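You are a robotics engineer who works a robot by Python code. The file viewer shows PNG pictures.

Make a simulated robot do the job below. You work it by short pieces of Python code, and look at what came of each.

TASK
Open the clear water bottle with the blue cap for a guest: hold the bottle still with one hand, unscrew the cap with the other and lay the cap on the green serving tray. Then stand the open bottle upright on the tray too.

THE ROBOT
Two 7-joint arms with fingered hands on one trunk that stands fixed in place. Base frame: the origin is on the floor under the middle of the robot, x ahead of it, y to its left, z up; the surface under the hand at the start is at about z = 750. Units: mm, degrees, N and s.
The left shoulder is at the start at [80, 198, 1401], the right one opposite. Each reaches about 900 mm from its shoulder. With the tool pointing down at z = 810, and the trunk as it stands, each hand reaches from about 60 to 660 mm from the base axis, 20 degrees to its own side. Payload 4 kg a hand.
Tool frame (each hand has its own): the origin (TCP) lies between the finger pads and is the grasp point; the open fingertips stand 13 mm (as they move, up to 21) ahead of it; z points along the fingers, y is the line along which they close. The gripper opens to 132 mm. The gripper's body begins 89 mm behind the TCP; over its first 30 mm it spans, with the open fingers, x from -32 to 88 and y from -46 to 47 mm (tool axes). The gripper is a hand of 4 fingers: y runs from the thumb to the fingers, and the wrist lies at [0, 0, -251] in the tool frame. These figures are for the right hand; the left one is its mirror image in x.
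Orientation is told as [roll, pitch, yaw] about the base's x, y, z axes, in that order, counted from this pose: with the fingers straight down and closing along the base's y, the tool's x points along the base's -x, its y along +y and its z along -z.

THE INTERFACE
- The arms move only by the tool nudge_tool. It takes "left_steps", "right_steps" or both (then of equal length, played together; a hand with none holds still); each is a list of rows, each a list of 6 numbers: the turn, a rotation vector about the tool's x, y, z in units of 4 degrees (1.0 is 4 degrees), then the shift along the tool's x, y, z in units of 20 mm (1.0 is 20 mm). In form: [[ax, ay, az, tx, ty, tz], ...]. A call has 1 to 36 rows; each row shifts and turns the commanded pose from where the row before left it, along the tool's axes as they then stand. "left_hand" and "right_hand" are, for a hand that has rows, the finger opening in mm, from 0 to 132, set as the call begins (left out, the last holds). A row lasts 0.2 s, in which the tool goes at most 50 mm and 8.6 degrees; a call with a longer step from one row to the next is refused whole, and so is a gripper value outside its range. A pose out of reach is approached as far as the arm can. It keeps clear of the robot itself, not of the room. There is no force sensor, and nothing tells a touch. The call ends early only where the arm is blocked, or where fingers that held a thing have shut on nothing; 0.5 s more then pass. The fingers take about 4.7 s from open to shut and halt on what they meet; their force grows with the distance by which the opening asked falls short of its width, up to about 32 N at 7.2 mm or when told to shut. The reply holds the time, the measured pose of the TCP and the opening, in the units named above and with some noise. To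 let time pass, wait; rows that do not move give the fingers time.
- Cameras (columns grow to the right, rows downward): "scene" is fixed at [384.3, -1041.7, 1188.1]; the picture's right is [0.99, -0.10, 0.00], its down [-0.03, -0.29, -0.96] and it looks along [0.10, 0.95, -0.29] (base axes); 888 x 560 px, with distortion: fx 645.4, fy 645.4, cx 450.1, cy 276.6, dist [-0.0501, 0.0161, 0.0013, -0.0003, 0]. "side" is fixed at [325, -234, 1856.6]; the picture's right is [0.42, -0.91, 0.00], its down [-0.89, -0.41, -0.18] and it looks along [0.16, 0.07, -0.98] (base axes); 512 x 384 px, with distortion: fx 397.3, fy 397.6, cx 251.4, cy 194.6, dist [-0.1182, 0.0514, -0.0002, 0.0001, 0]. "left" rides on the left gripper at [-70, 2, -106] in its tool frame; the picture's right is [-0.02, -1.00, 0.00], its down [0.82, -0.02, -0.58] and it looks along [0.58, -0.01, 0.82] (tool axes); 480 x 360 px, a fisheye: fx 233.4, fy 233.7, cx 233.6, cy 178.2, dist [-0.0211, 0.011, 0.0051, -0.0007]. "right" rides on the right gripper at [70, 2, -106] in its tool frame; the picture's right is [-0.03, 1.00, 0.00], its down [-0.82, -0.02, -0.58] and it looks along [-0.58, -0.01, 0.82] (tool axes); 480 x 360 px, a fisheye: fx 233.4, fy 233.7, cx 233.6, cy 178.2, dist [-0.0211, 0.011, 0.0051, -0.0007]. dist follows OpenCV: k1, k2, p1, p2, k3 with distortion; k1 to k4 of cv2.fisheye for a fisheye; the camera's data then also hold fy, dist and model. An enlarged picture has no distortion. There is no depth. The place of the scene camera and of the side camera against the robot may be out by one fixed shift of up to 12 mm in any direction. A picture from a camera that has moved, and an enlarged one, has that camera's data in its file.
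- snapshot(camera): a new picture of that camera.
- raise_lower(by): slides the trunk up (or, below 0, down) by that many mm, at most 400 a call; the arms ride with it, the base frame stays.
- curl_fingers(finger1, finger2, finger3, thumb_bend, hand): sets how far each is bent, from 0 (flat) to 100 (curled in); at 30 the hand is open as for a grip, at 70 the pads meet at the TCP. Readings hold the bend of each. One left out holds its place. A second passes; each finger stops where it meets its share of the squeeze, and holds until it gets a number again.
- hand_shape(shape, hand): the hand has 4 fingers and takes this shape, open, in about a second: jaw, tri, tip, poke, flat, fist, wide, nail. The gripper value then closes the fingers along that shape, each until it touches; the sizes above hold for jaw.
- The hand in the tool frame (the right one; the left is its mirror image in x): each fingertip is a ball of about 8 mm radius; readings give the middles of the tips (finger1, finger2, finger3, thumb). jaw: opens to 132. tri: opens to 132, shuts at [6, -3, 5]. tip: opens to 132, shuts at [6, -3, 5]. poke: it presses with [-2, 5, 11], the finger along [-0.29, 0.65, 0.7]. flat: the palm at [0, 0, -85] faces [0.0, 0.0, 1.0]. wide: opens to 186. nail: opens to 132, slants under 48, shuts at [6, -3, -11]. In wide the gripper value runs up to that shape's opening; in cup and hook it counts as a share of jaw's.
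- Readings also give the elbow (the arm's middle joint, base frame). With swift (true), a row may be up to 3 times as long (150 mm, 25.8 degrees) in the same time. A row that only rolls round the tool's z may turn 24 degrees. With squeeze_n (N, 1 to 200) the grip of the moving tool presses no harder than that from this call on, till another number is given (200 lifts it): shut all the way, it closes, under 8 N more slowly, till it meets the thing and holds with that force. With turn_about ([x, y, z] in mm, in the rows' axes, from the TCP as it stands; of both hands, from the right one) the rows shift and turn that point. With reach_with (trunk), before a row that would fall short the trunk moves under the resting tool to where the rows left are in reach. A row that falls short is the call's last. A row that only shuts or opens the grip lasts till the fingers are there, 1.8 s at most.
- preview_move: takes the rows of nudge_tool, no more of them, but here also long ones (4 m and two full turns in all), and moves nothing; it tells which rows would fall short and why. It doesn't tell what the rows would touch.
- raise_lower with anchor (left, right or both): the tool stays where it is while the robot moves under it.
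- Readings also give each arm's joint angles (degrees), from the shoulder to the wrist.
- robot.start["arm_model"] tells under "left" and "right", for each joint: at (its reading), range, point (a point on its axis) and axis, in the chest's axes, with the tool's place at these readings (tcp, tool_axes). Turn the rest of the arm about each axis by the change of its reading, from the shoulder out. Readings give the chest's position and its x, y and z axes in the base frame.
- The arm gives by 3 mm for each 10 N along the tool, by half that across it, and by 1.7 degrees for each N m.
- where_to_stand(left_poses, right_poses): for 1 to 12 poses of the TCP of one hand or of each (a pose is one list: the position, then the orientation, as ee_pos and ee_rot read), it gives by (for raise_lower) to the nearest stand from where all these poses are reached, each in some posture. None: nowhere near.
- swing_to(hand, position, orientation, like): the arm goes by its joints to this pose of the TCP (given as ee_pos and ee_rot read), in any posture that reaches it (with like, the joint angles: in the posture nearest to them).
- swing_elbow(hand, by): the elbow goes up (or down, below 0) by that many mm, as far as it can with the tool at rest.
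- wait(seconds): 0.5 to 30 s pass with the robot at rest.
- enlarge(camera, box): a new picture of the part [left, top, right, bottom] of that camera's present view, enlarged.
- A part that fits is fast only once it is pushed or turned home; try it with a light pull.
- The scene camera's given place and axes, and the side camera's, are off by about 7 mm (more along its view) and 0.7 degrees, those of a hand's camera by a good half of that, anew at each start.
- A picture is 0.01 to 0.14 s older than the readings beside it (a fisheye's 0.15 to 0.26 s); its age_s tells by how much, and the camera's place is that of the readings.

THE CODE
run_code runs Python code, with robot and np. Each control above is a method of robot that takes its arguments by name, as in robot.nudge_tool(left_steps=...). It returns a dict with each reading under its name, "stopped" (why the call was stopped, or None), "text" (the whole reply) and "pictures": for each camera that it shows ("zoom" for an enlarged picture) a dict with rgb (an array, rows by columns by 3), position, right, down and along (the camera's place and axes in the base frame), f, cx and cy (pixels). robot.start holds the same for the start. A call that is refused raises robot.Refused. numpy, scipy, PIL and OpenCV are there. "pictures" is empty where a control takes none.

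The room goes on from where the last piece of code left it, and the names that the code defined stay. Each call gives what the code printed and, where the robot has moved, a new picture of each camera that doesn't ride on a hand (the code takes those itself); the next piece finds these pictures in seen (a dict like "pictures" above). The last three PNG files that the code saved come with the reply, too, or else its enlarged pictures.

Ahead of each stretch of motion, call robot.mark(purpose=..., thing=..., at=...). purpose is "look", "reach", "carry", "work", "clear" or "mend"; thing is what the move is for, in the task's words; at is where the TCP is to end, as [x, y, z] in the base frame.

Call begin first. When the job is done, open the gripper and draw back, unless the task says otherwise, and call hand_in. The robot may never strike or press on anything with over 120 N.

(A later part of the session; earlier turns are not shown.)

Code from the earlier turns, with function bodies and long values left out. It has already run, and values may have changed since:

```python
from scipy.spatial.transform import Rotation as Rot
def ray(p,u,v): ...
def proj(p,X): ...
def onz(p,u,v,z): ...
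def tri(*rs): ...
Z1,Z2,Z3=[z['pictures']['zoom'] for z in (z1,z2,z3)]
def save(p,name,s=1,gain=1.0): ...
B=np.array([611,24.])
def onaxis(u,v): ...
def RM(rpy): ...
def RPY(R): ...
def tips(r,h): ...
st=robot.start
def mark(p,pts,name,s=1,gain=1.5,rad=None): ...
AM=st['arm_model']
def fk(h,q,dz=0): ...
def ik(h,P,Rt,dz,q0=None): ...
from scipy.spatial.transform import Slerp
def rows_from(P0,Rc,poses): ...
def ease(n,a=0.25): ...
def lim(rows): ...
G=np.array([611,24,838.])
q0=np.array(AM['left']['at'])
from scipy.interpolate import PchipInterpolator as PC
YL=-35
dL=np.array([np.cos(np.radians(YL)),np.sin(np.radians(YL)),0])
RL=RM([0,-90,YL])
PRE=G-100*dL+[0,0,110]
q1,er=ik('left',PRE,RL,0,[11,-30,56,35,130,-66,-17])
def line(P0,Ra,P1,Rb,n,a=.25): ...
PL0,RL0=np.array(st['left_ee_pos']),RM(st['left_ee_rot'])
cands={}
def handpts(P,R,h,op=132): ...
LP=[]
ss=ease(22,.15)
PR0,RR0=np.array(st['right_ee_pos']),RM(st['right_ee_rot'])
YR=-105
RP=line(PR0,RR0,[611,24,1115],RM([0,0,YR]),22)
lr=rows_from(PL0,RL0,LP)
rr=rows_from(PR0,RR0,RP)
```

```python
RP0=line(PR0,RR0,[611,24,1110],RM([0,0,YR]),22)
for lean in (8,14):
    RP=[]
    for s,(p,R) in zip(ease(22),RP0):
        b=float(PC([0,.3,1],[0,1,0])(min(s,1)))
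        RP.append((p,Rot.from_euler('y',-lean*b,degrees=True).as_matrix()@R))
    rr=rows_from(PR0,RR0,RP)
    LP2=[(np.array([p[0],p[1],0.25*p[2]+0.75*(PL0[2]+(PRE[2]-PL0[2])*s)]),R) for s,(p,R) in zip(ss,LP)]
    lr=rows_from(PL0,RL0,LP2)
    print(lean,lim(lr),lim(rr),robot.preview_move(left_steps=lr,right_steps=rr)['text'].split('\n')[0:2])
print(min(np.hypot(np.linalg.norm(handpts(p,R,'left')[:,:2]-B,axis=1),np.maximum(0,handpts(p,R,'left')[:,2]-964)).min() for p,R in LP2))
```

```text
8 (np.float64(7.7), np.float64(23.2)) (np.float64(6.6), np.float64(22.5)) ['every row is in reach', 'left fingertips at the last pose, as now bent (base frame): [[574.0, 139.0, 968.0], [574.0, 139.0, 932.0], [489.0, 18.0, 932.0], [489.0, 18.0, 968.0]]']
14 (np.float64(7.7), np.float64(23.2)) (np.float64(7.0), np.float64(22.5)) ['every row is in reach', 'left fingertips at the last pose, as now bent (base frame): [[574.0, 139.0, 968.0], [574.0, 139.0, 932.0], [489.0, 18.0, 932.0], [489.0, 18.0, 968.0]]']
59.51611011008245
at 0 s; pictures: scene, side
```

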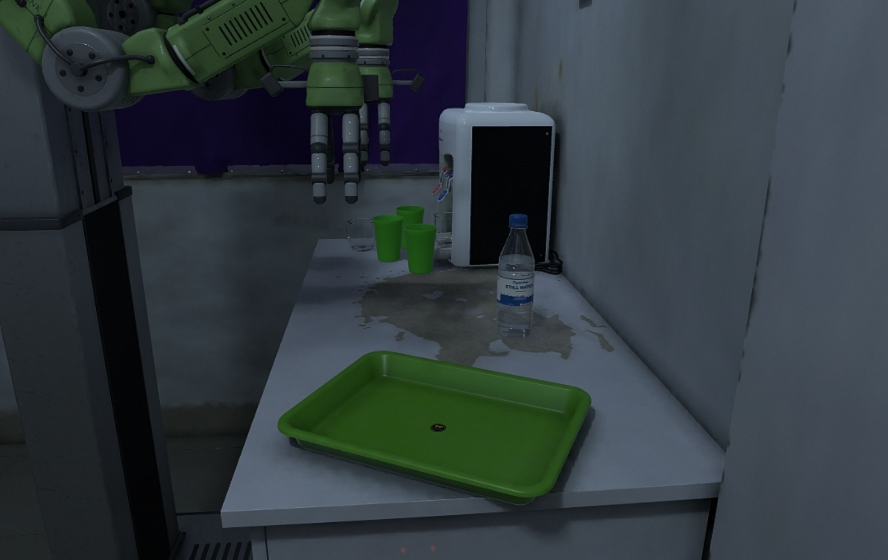

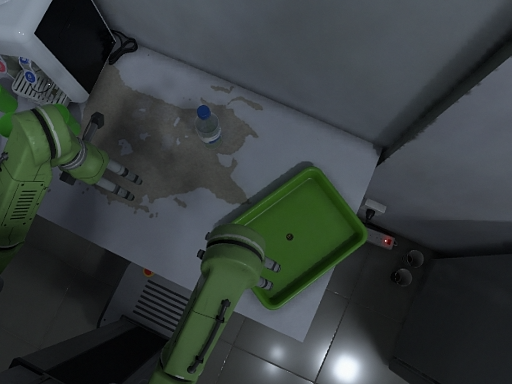

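```python
RP=[(p,Rot.from_euler('y',-9*float(PC([0,.3,1],[0,1,0])(min(s,1))),degrees=True).as_matrix()@R) for s,(p,R) in zip(ease(22),RP0)]
rr=rows_from(PR0,RR0,RP)
robot.mark(purpose='reach',thing='clear water bottle',at=[611,24,838])
r=robot.nudge_tool(left_steps=lr,right_steps=rr,left_hand=105,right_hand=45)
print(r['text'])
```

```text
time_s: 4.9
left_ee_pos: [528.0, 81.1, 947.2]
left_ee_rot: [102.7, -89.9, -137.5]
left_grip_width: 101.8
left_shape: jaw
left_bend: [38.0, 38.0, 38.0, 39.0]
left_fingertips: [[-17.8, 60.3, 4.5], [17.4, 59.9, 4.5], [18.8, -60.7, 4.9], [-18.2, -59.8, 4.9]]
left_joint angles: [6.4, -27.7, 31.2, 65.8, 126.0, -52.8, -16.1]
left_elbow: [46.7, 193.7, 1092.5]
right_ee_pos: [610.4, 25.5, 1110.5]
right_ee_rot: [0.0, 0.2, -105.1]
right_grip_width: 45.3
right_shape: jaw
right_bend: [57.0, 57.0, 57.0, 56.0]
right_fingertips: [[18.1, 30.3, 4.5], [-17.8, 30.0, 4.8], [-18.4, -30.1, 5.5], [18.2, -30.2, 5.0]]
right_joint angles: [-22.7, 39.9, 35.6, 39.2, 116.1, 152.6, 153.8]
right_elbow: [336.6, -88.0, 1269.6]
left joints allow a turn about the tool's z of: [160.0, -200.0]
right joints allow a turn about the tool's z of: [20.0, -340.0]
trunk travel left (down, up): [-810.0, 30.0]
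chest position: [2.9, 0.2, 1404.0]
chest axes: [[1.0, 0.0, -0.0021], [0.0, 1.0, -0.0006], [0.0021, 0.0006, 1.0]]
at 5 s; pictures: scene, side
```

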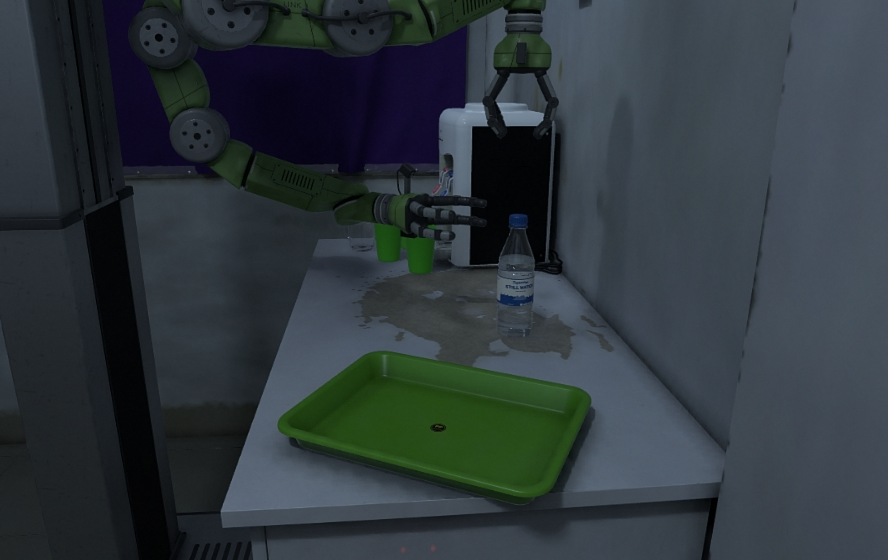

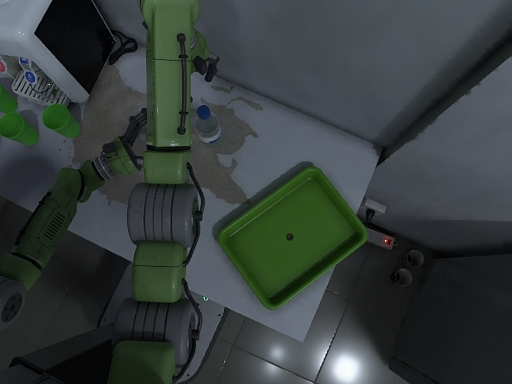

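```python
r=robot.raise_lower(by=-110);print(r['text'])
pl=robot.snapshot(camera='left')['pictures']['left'];pr=robot.snapshot(camera='right')['pictures']['right']
def circ(c,rad,n=24): 
    a=np.linspace(0,2*np.pi,n,endpoint=False);return np.array(c)+rad*np.stack([np.cos(a),np.sin(a),0*a],1)
mod=np.vstack([circ([611,24,963],15.5),circ([611,24,858],32.5),circ([611,24,811],32.5),circ([611,24,752],31)])
mark(pl,np.vstack([mod,tips(r,'left')]),'l.png',2);mark(pr,np.vstack([mod,tips(r,'right')]),'r.png',2)
E=robot.enlarge(camera='scene',box=[400,130,600,340])['pictures']['zoom']
mark(E,np.vstack([tips(r,'left'),tips(r,'right')]),'a.png',rad=8,gain=2)
```

```text
time_s: 6.8
left_ee_pos: [527.1, 81.5, 839.8]
left_ee_rot: [122.0, -89.8, -156.9]
left_grip_width: 101.8
left_shape: jaw
left_bend: [38.0, 38.0, 38.0, 39.0]
left_fingertips: [[-17.8, 60.3, 4.5], [17.4, 59.9, 4.5], [18.8, -60.7, 4.9], [-18.2, -59.8, 4.9]]
left_joint angles: [6.4, -27.6, 30.8, 66.3, 125.9, -52.7, -16.0]
left_elbow: [49.7, 193.4, 978.7]
right_ee_pos: [609.1, 24.8, 1002.4]
right_ee_rot: [0.0, 0.1, -105.1]
right_grip_width: 45.3
right_shape: jaw
right_bend: [57.0, 57.0, 57.0, 56.0]
right_fingertips: [[18.1, 30.3, 4.5], [-17.8, 30.0, 4.8], [-18.4, -30.1, 5.5], [18.2, -30.2, 5.0]]
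right_joint angles: [-22.8, 40.0, 35.5, 39.4, 115.7, 153.0, 153.5]
right_elbow: [338.4, -89.9, 1160.8]
trunk travel left (down, up): [-704.0, 136.0]
chest position: [2.9, 0.7, 1295.0]
chest axes: [[1.0, 0.0, -0.0019], [0.0, 1.0, -0.0006], [0.0019, 0.0006, 1.0]]
at 7 s; pictures: scene, side, l.png, r.png, a.png
```

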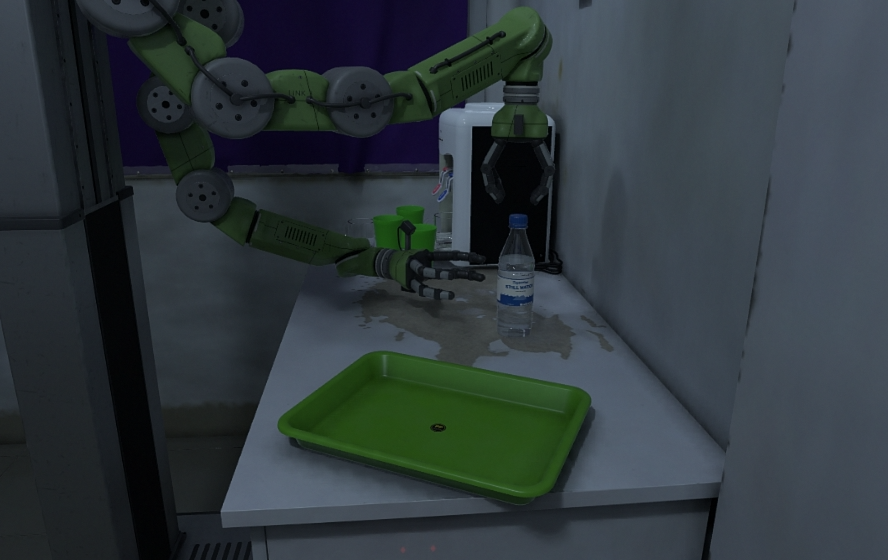

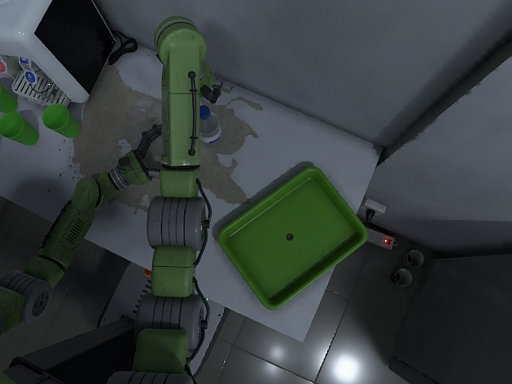

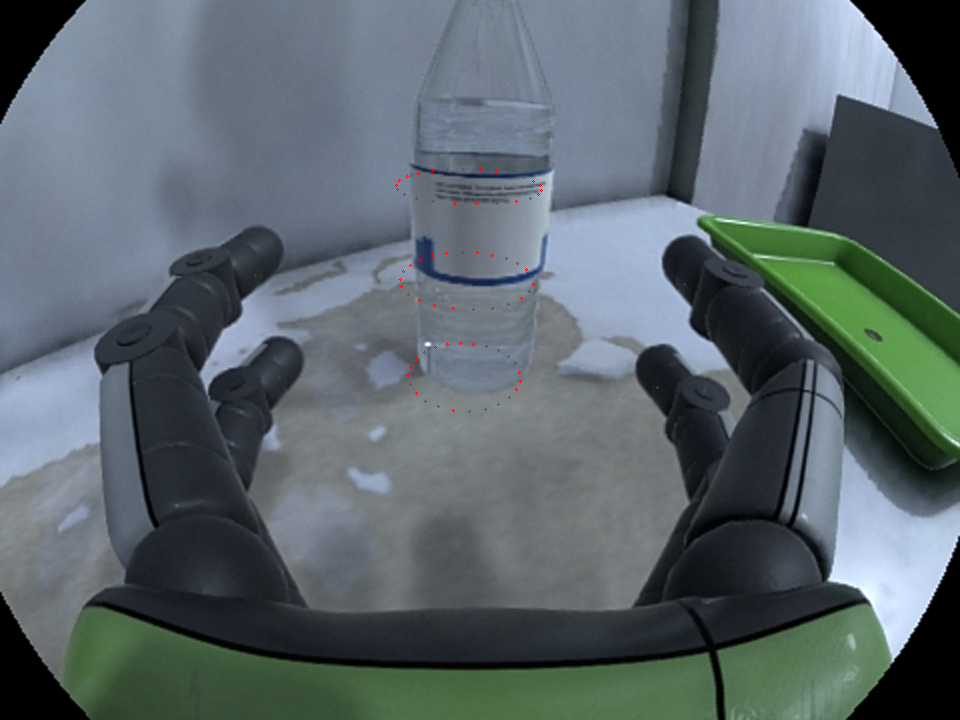

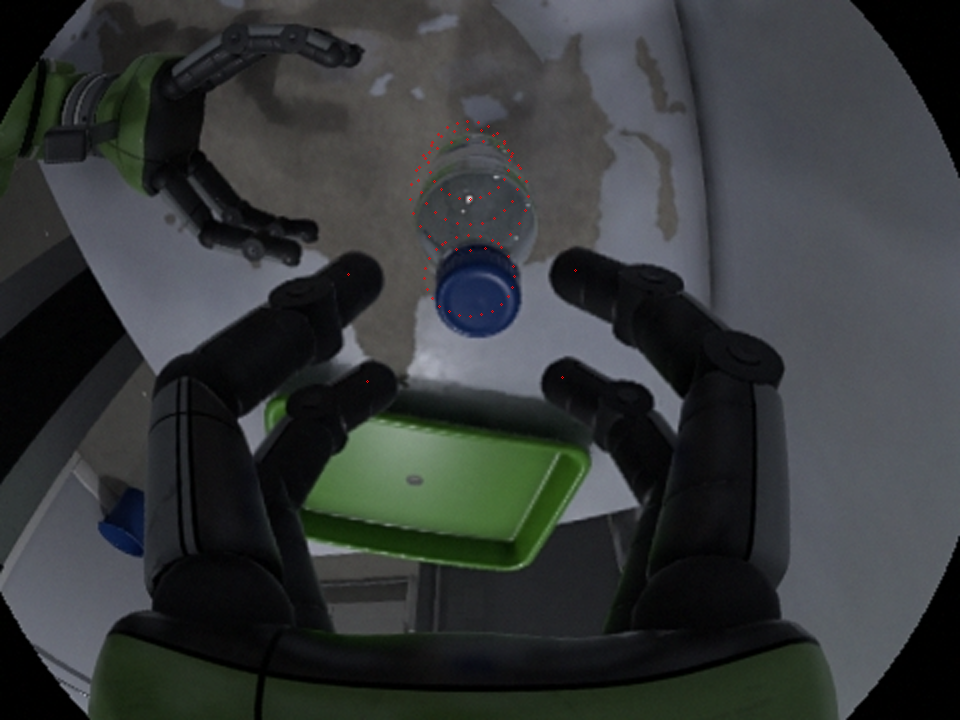

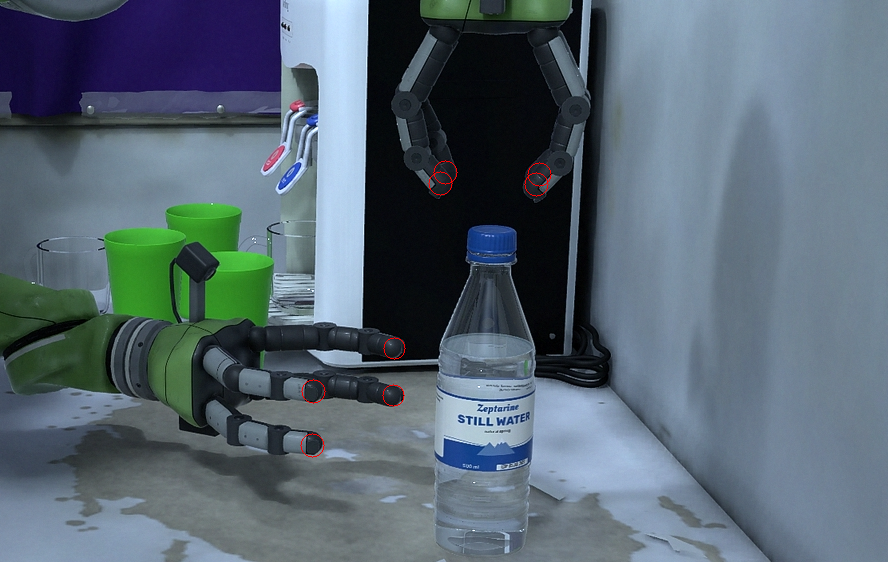

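```python
ER=robot.enlarge(camera='right',box=[150,105,320,220])['pictures']['zoom']
ES=robot.enlarge(camera='scene',box=[470,170,570,240])['pictures']['zoom']
mark(ER,tips(r,'right'),'r.png',2,gain=2.5,rad=8);mark(ES,tips(r,'right'),'a.png',gain=2.5,rad=8)
mark(pl,tips(r,'left'),'l.png',2,rad=8)
print(tri(ray(pr,238.7,150.7),ray(Z1,437,59)))
a=ray(pl,205.7,83)[1];b=ray(pl,276.3,85)[1]
a=a[:2]/np.linalg.norm(a[:2]);b=b[:2]/np.linalg.norm(b[:2]);m=(a+b)/np.linalg.norm(a+b);half=np.arccos(a@b)/2
print('left cam',pl['position'][:2]+m*32.5/np.sin(half),pl['position'][:2]+m*(610-pl['position'][0])/m[0])
```

```text
(array([610.7,  15.5, 965.8]), [0.9, 0.9])
left cam [615.   13.6] [610.   17.3]
at 7 s; pictures: r.png, a.png, l.png
```

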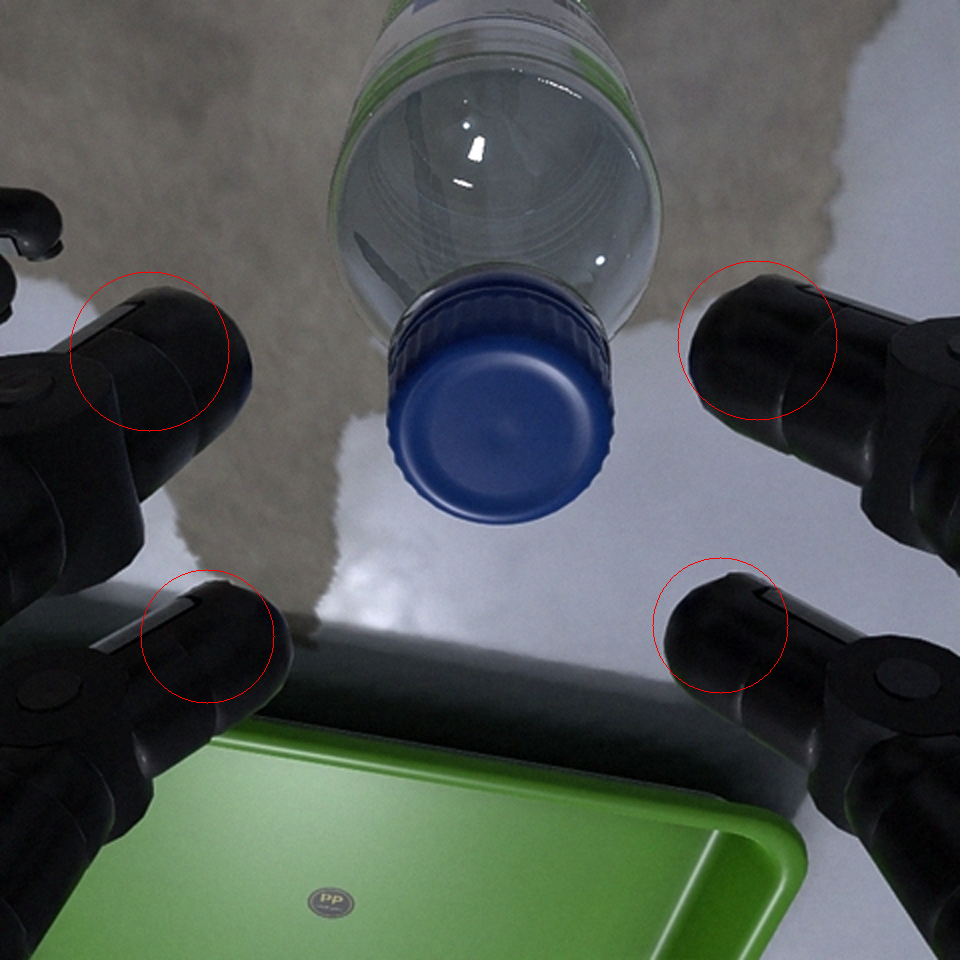

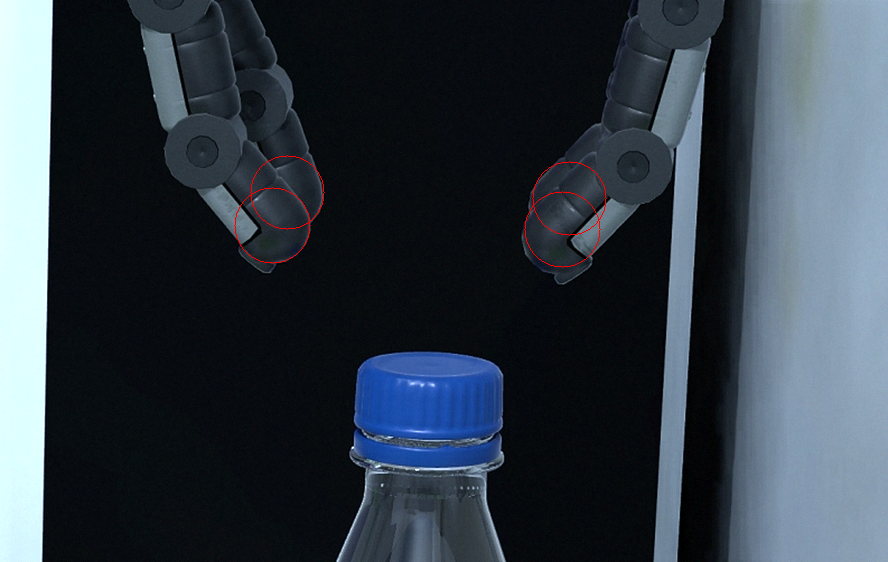

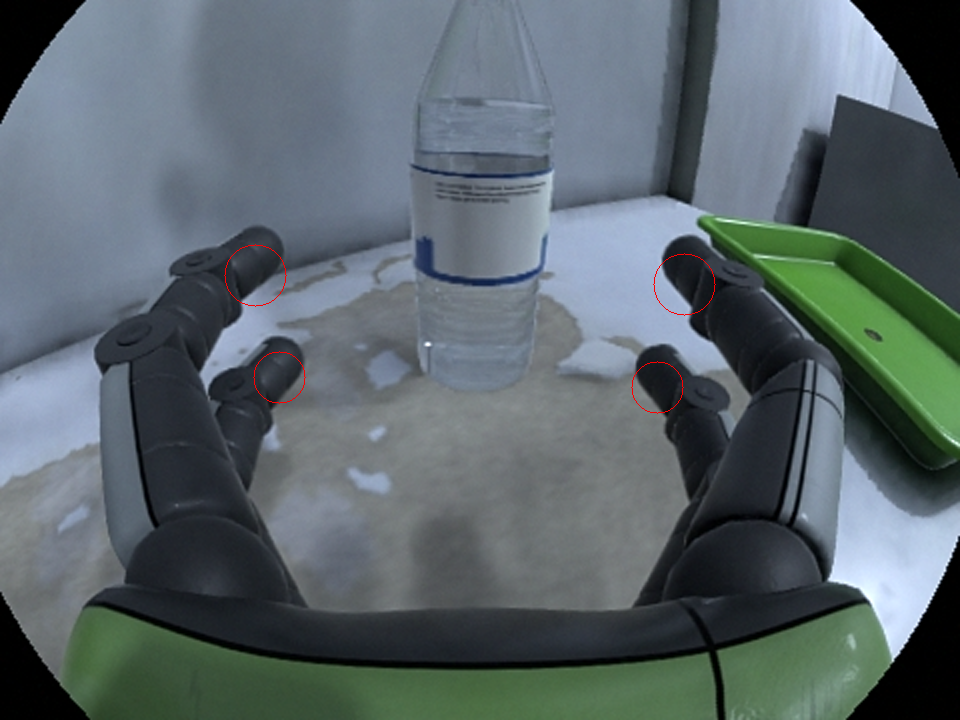

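```python
def pose(r,h): return np.array(r[h+'_ee_pos']),RM(r[h+'_ee_rot'])
def brief(r):
    print('t',r['time_s'],'stopped',r['stopped'])
    for h in('left','right'): print(h,r[h+'_ee_pos'],r[h+'_ee_rot'],r[h+'_grip_width'],r[h+'_fingertips'],r[h+'_joint angles'])
B=np.array([610,16.5])
GL=np.r_[B,837]-2*dL
P,R=pose(r,'left')
robot.mark(purpose='reach',thing='clear water bottle',at=GL.tolist())
r=robot.nudge_tool(left_steps=rows_from(P,RL,line(P,RL,GL,RL,7,.3)),left_hand=88);brief(r)
if not r['stopped']:
    r=robot.nudge_tool(left_steps=[[0]*6],left_hand=0,squeeze_n=24);print(r['text'])
pl=robot.snapshot(camera='left')['pictures']['left'];save(pl,'l.png',2,1.5)
ER=robot.enlarge(camera='right',box=[150,70,320,220])['pictures']['zoom'];mark(ER,tips(r,'right'),'r.png',2,gain=2.5,rad=8)
E=robot.enlarge(camera='scene',box=[440,170,590,340])['pictures']['zoom'];save(E,'a.png',1,2)
```

```text
t 9.1 stopped None
left [608.0, 18.1, 836.4] [101.6, -89.9, -136.3] 85.3 [[-17.1, 52.5, 4.8], [17.8, 52.0, 5.3], [18.5, -51.9, 4.2], [-17.7, -51.9, 5.7]] [-6.6, -10.0, 24.3, 55.7, 133.0, -39.6, -27.9]
right [610.3, 24.4, 1001.1] [0.0, 0.1, -105.1] 45.3 [[18.1, 30.3, 4.5], [-17.8, 30.0, 4.8], [-18.4, -30.1, 5.5], [18.2, -30.2, 5.0]] [-22.8, 39.9, 35.5, 39.5, 115.7, 153.0, 153.5]
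time_s: 11.3
left_ee_pos: [608.5, 17.0, 835.9]
left_ee_rot: [106.7, -89.8, -141.5]
left_grip_width: 51.5
left_shape: jaw
left_bend: [53.0, 53.0, 56.0, 55.0]
left_fingertips: [[-17.9, 36.4, 5.0], [18.0, 36.5, 4.4], [18.6, -32.2, 4.6], [-18.4, -32.2, 4.8]]
left_joint angles: [-6.6, -9.9, 24.3, 55.6, 133.0, -39.6, -27.9]
left_elbow: [125.9, 190.3, 976.7]
right_ee_pos: [610.5, 24.2, 1001.0]
right_ee_rot: [0.0, 0.1, -105.1]
right_grip_width: 45.3
right_shape: jaw
right_bend: [57.0, 57.0, 57.0, 56.0]
right_fingertips: [[18.1, 30.3, 4.5], [-17.8, 30.0, 4.8], [-18.4, -30.1, 5.5], [18.2, -30.2, 5.0]]
right_joint angles: [-22.8, 39.9, 35.6, 39.5, 115.7, 153.1, 153.5]
right_elbow: [337.6, -90.4, 1156.8]
left joints allow a turn about the tool's z of: [150.0, -210.0]
trunk travel left (down, up): [-704.0, 136.0]
chest position: [3.3, 0.8, 1295.0]
chest axes: [[1.0, 0.0, -0.0028], [0.0, 1.0, -0.0005], [0.0028, 0.0005, 1.0]]
at 11 s; pictures: scene, side, l.png, r.png, a.png
```

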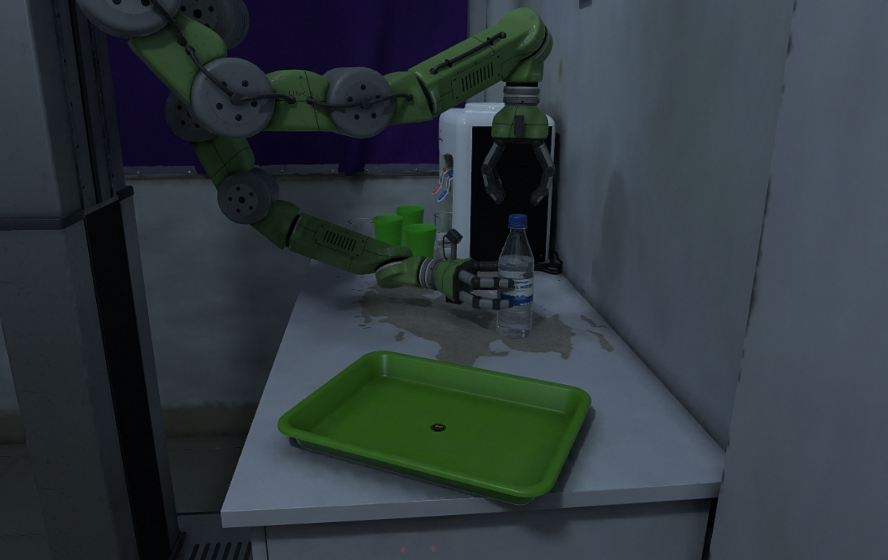

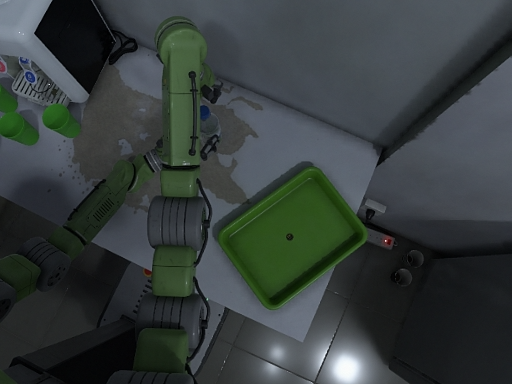

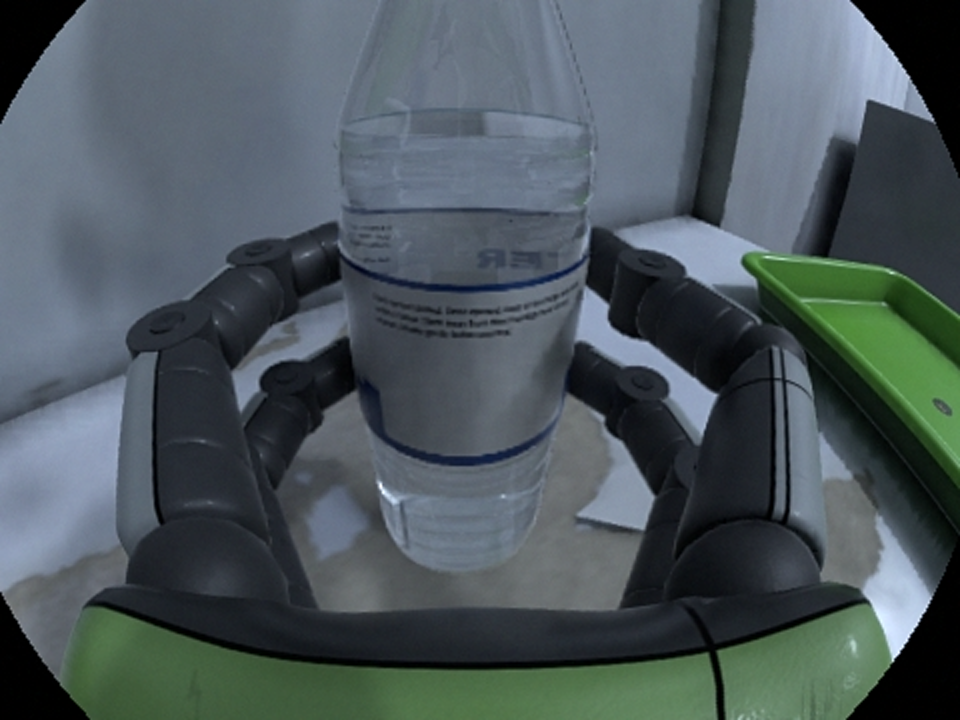

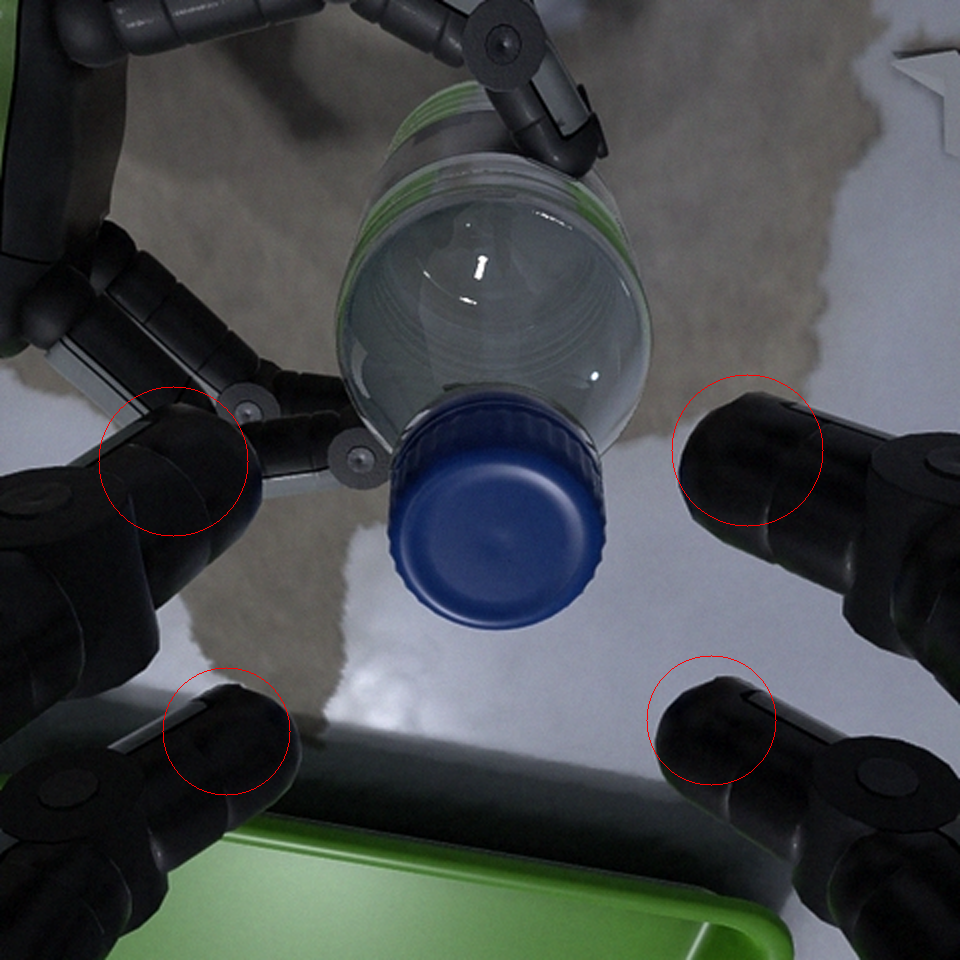

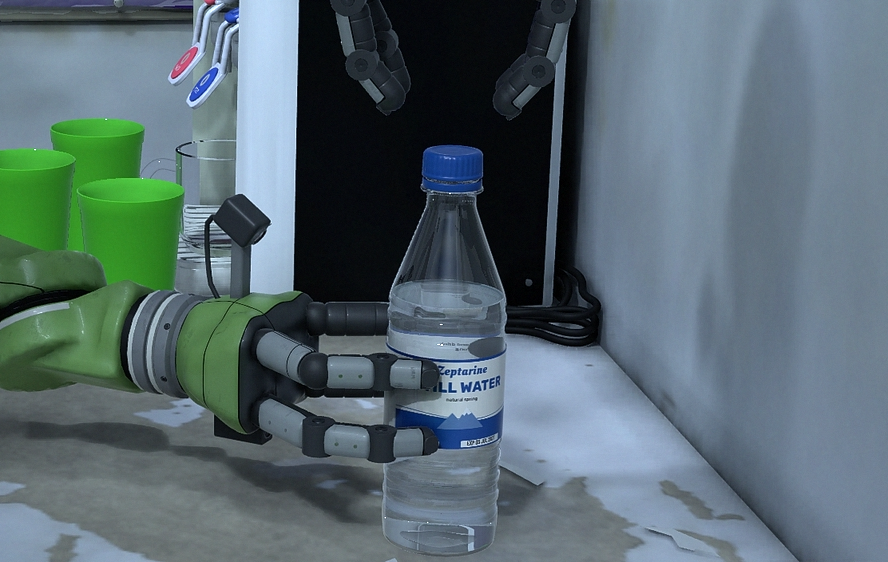

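```python
E2=robot.enlarge(camera='right',box=[205,60,285,120])['pictures']['zoom'];mark(E2,tips(r,'left'),'r.png',2,gain=2.5,rad=8)
E3=robot.enlarge(camera='side',box=[180,100,250,165])['pictures']['zoom'];mark(E3,tips(r,'left'),'s.png',2,gain=2.5,rad=8)
E4=robot.enlarge(camera='scene',box=[470,250,560,320])['pictures']['zoom'];mark(E4,tips(r,'left'),'a.png',1,gain=2,rad=8)
print(tri(ray(ER,497/2,541/2),ray(E,453,152)))
print(onz(ER,497/2,541/2,965), np.linalg.norm(onz(ER,389/2,530/2,962)-onz(ER,606/2,530/2,962)))
```

```text
(array([610.8,  14.8, 965.6]), [1.7, 1.7])
[612.3  14.2 965. ] 31.08867913802883
at 11 s; pictures: r.png, s.png, a.png
```

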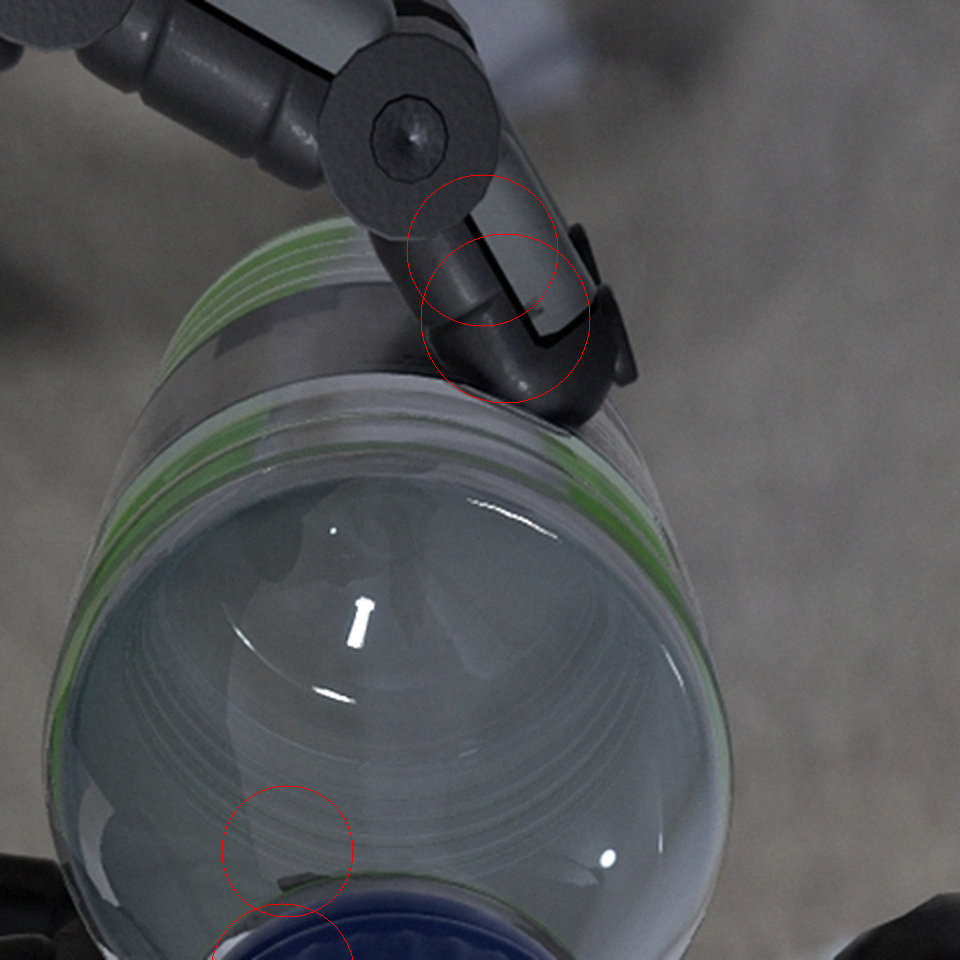

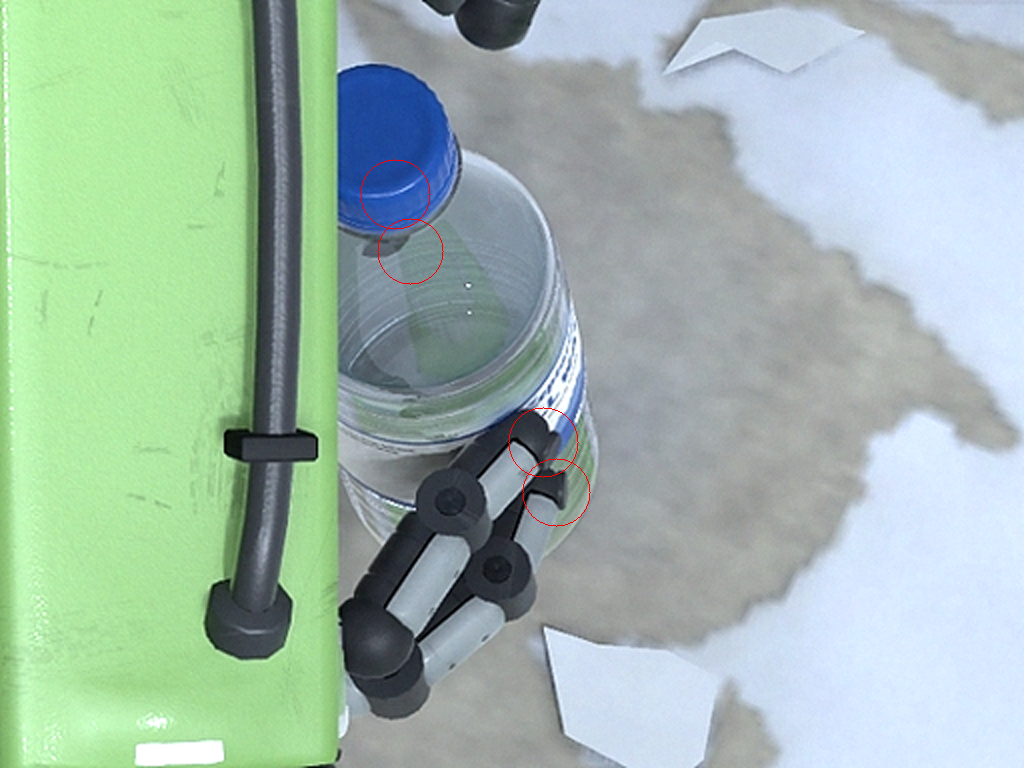

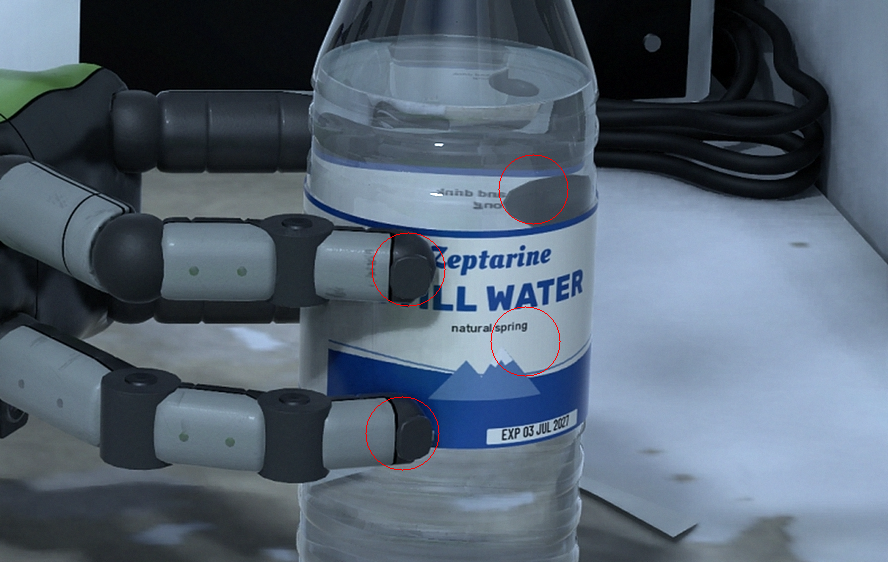

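```python
C=np.array([610.4,16.7,964.])
P,R=pose(r,'right');RR=RM([0,0,YR])
robot.mark(purpose='reach',thing='blue cap',at=C.tolist())
r=robot.nudge_tool(right_steps=rows_from(P,RR,line(P,RR,C,RR,4,.3)),right_hand=32);brief(r)
ER=robot.enlarge(camera='right',box=[175,110,290,215])['pictures']['zoom'];mark(ER,tips(r,'right'),'r.png',2,gain=2.5,rad=8)
ES=robot.enlarge(camera='scene',box=[480,190,560,245])['pictures']['zoom'];mark(ES,tips(r,'right'),'a.png',gain=2,rad=8)
```

```text
t 13.2 stopped None
left [608.3, 17.0, 835.9] [106.3, -89.7, -141.0] 51.5 [[-17.9, 36.4, 5.0], [18.0, 36.5, 4.4], [18.6, -32.2, 4.6], [-18.4, -32.2, 4.8]] [-6.6, -9.9, 24.2, 55.6, 133.0, -39.6, -27.9]
right [607.4, 18.4, 965.9] [0.0, 0.2, -105.1] 30.0 [[17.7, 23.8, 5.0], [-17.7, 23.8, 5.5], [-17.9, -24.2, 4.8], [18.0, -22.6, 6.1]] [-22.1, 37.5, 30.5, 45.0, 119.8, 148.3, 156.9]
at 13 s; pictures: scene, side, r.png, a.png
```

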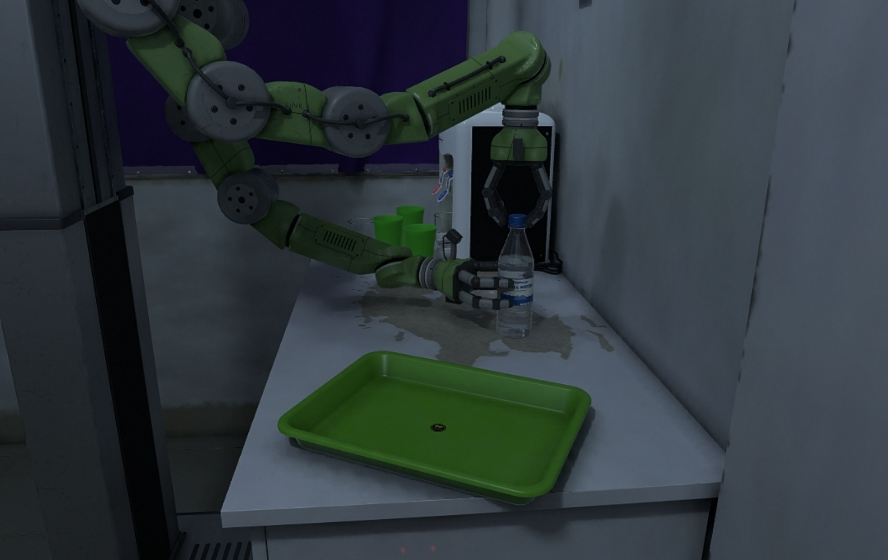

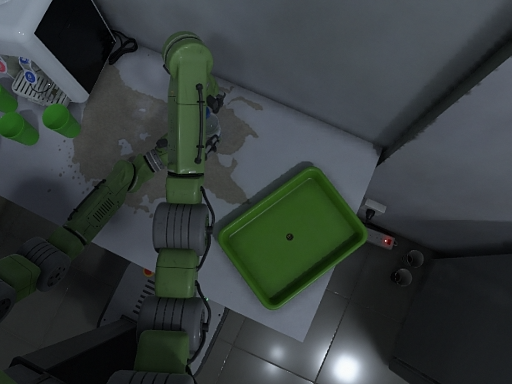

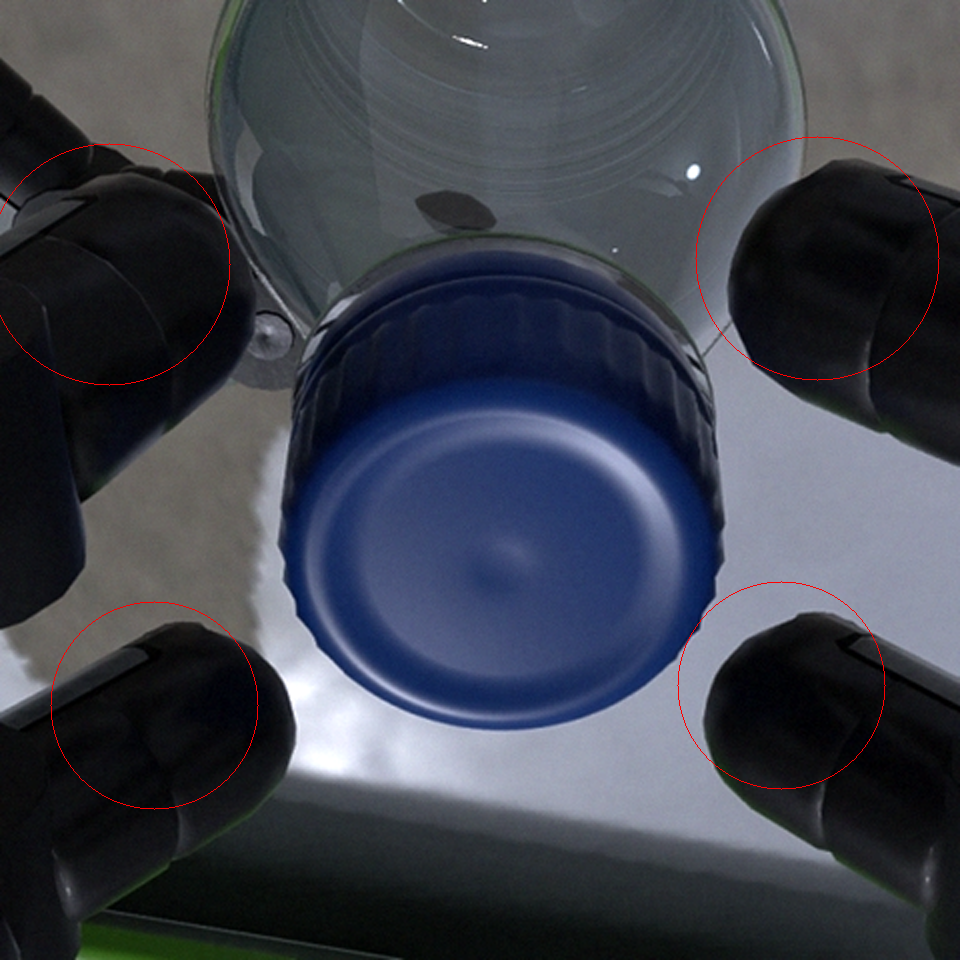

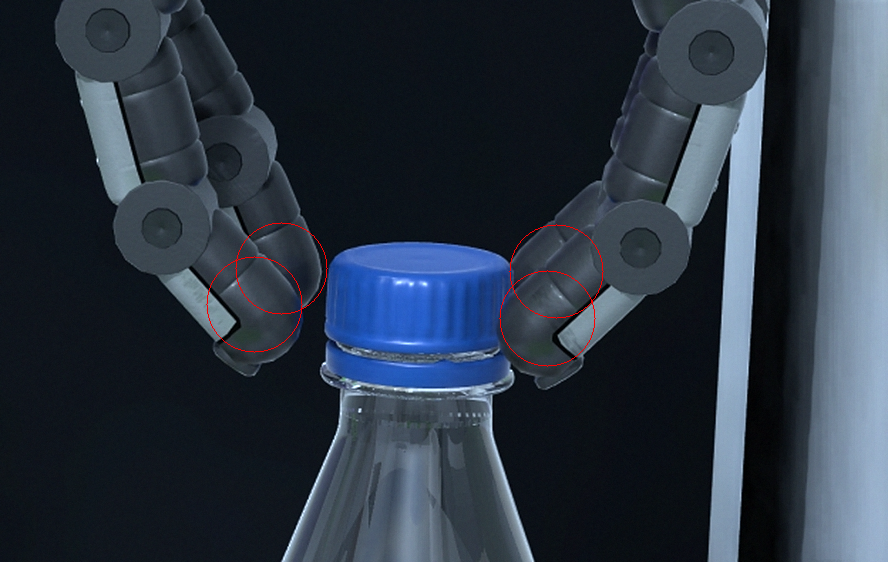

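```python
e=robot.enlarge(camera='right',box=[175,110,290,215]);print(e.keys(),e['text'])
ER=e['pictures']['zoom'];print(ER['position']);save(ER,'r.png',2,2.5)
ES=robot.enlarge(camera='scene',box=[480,190,560,245])['pictures']['zoom'];mark(ES,tips(r,'right'),'a.png',gain=2,rad=8)
print(ER['position']-RM(r['right_ee_rot'])@np.array([70,2,-106]))
```

```text
dict_keys(['stopped', 'text', '3.96 times; it has an f, cx and cy of its own', 'pictures']) 3.96 times; it has an f, cx and cy of its own
[ 628.9   83.5 1072.7]
[608.8  16.8 966.5]
at 13 s; pictures: r.png, a.png
```

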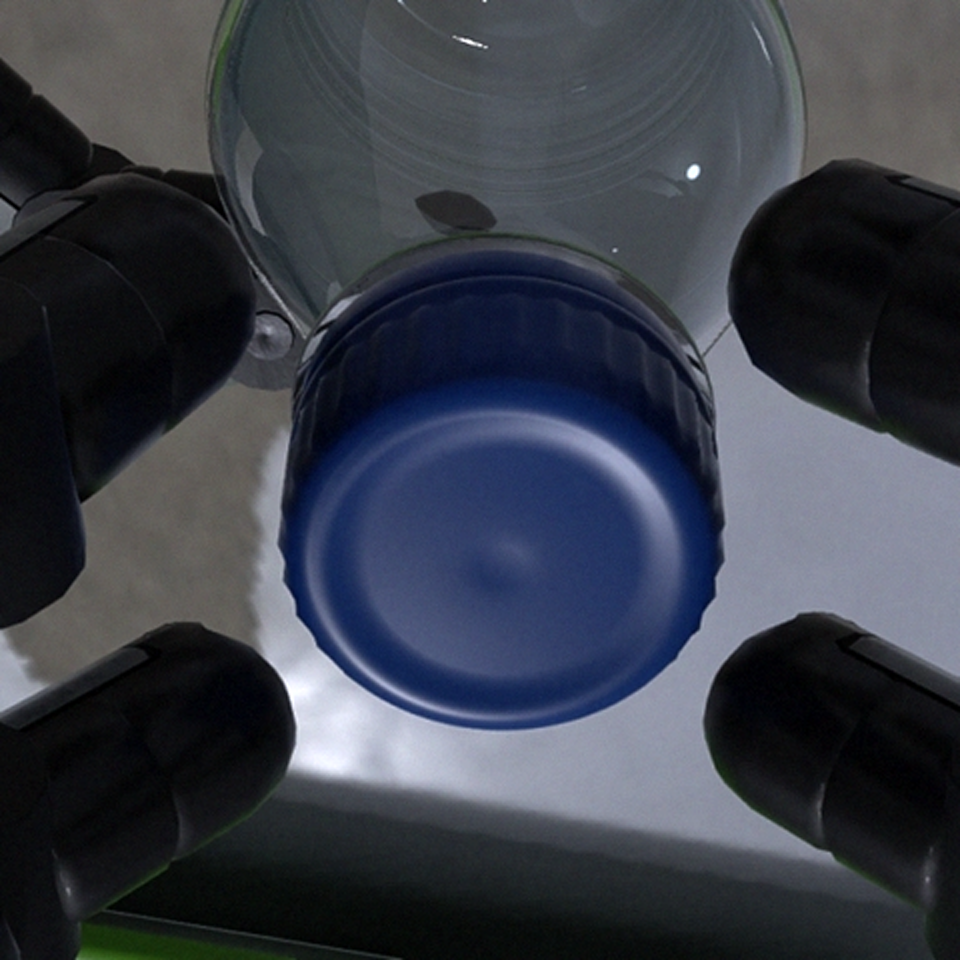

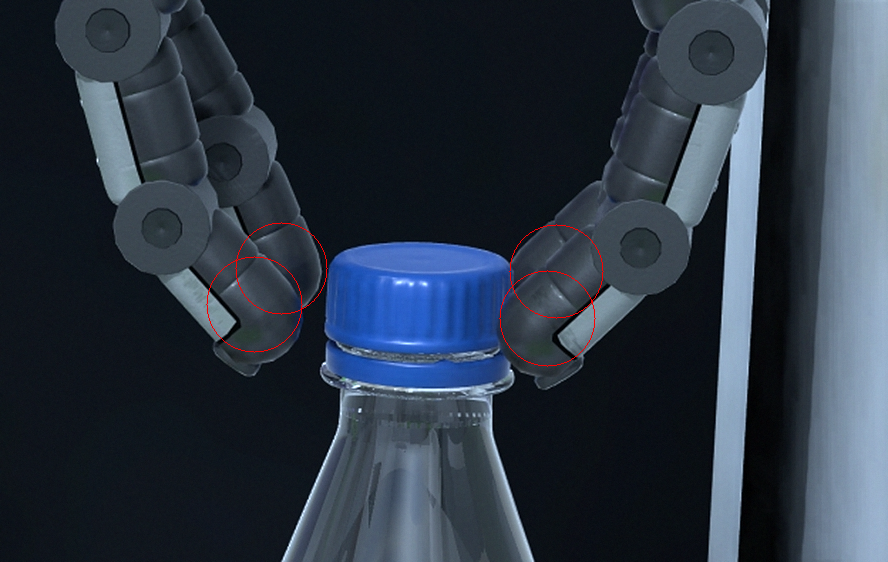

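```python
P,R=pose(r,'right')
zt=tips(r,'right')[:,2].mean()
T=np.array([onz(ER,u/2,v/2,zt) for u,v in [(145,290),(838,280),(200,725),(800,712)]])
print((T-P)@R)
c=onz(ER,501/2,565/2,zt+7.5)
print('cap - tips mean, tool',(c-T.mean(0))@R,'base',c-T.mean(0))
print(robot.preview_move(right_steps=[[0,0,-3,0,0,0]]*27)['text'])
```

```text
[[ 16.4 -20.3   5.4]
 [ 15.9  25.4   5.4]
 [-20.3 -20.9   5.3]
 [-20.2  25.5   5.3]]
cap - tips mean, tool [ 1.   0.4 -7.5] base [0.6 0.9 7.5]
every row is in reach
right fingertips at the last pose, as now bent (base frame): [[638.0, 9.0, 960.0], [610.0, -14.0, 960.0], [580.0, 24.0, 960.0], [608.0, 46.0, 959.0]]
at 13 s; pictures: scene, side
```

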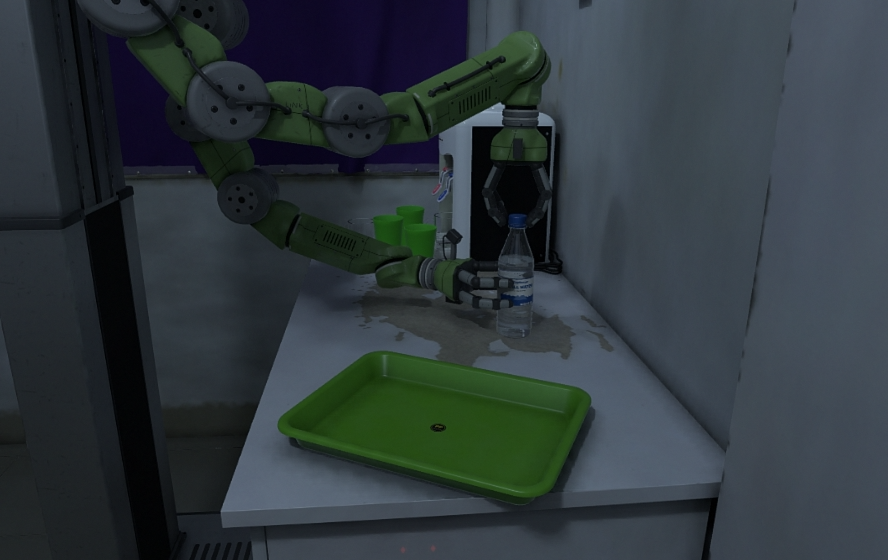

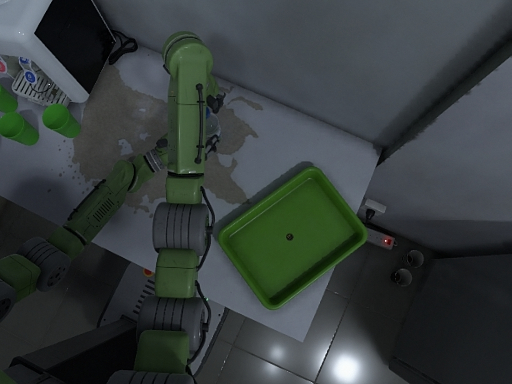

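```python
r=robot.nudge_tool(right_steps=[[0,0,0,.04,.04,0]]+[[0]*6]*4,right_hand=0,squeeze_n=26);brief(r)
def look():
    global ER,ES,E
    ER=robot.enlarge(camera='right',box=[175,110,290,215])['pictures']['zoom'];save(ER,'r.png',1.5,2.5)
    ES=robot.enlarge(camera='scene',box=[480,190,560,245])['pictures']['zoom'];save(ES,'a.png',1,2)
    E=robot.enlarge(camera='scene',box=[440,170,590,340])['pictures']['zoom'];save(E,'b.png',1,2)
look()
```

```text
t 14.6 stopped None
left [608.3, 17.0, 835.9] [104.6, -89.8, -139.4] 51.5 [[-17.9, 36.4, 5.0], [18.0, 36.5, 4.4], [18.6, -32.2, 4.6], [-18.4, -32.2, 4.8]] [-6.7, -9.9, 24.3, 55.7, 133.0, -39.7, -27.9]
right [608.5, 17.2, 963.4] [-0.1, 0.1, -105.0] 5.5 [[18.6, 14.3, 4.6], [-17.7, 7.3, 5.1], [-18.1, -6.6, 4.2], [19.2, -10.6, 5.4]] [-22.1, 38.0, 30.0, 44.8, 120.0, 147.9, 157.0]
at 15 s; pictures: scene, side, r.png, a.png, b.png
```

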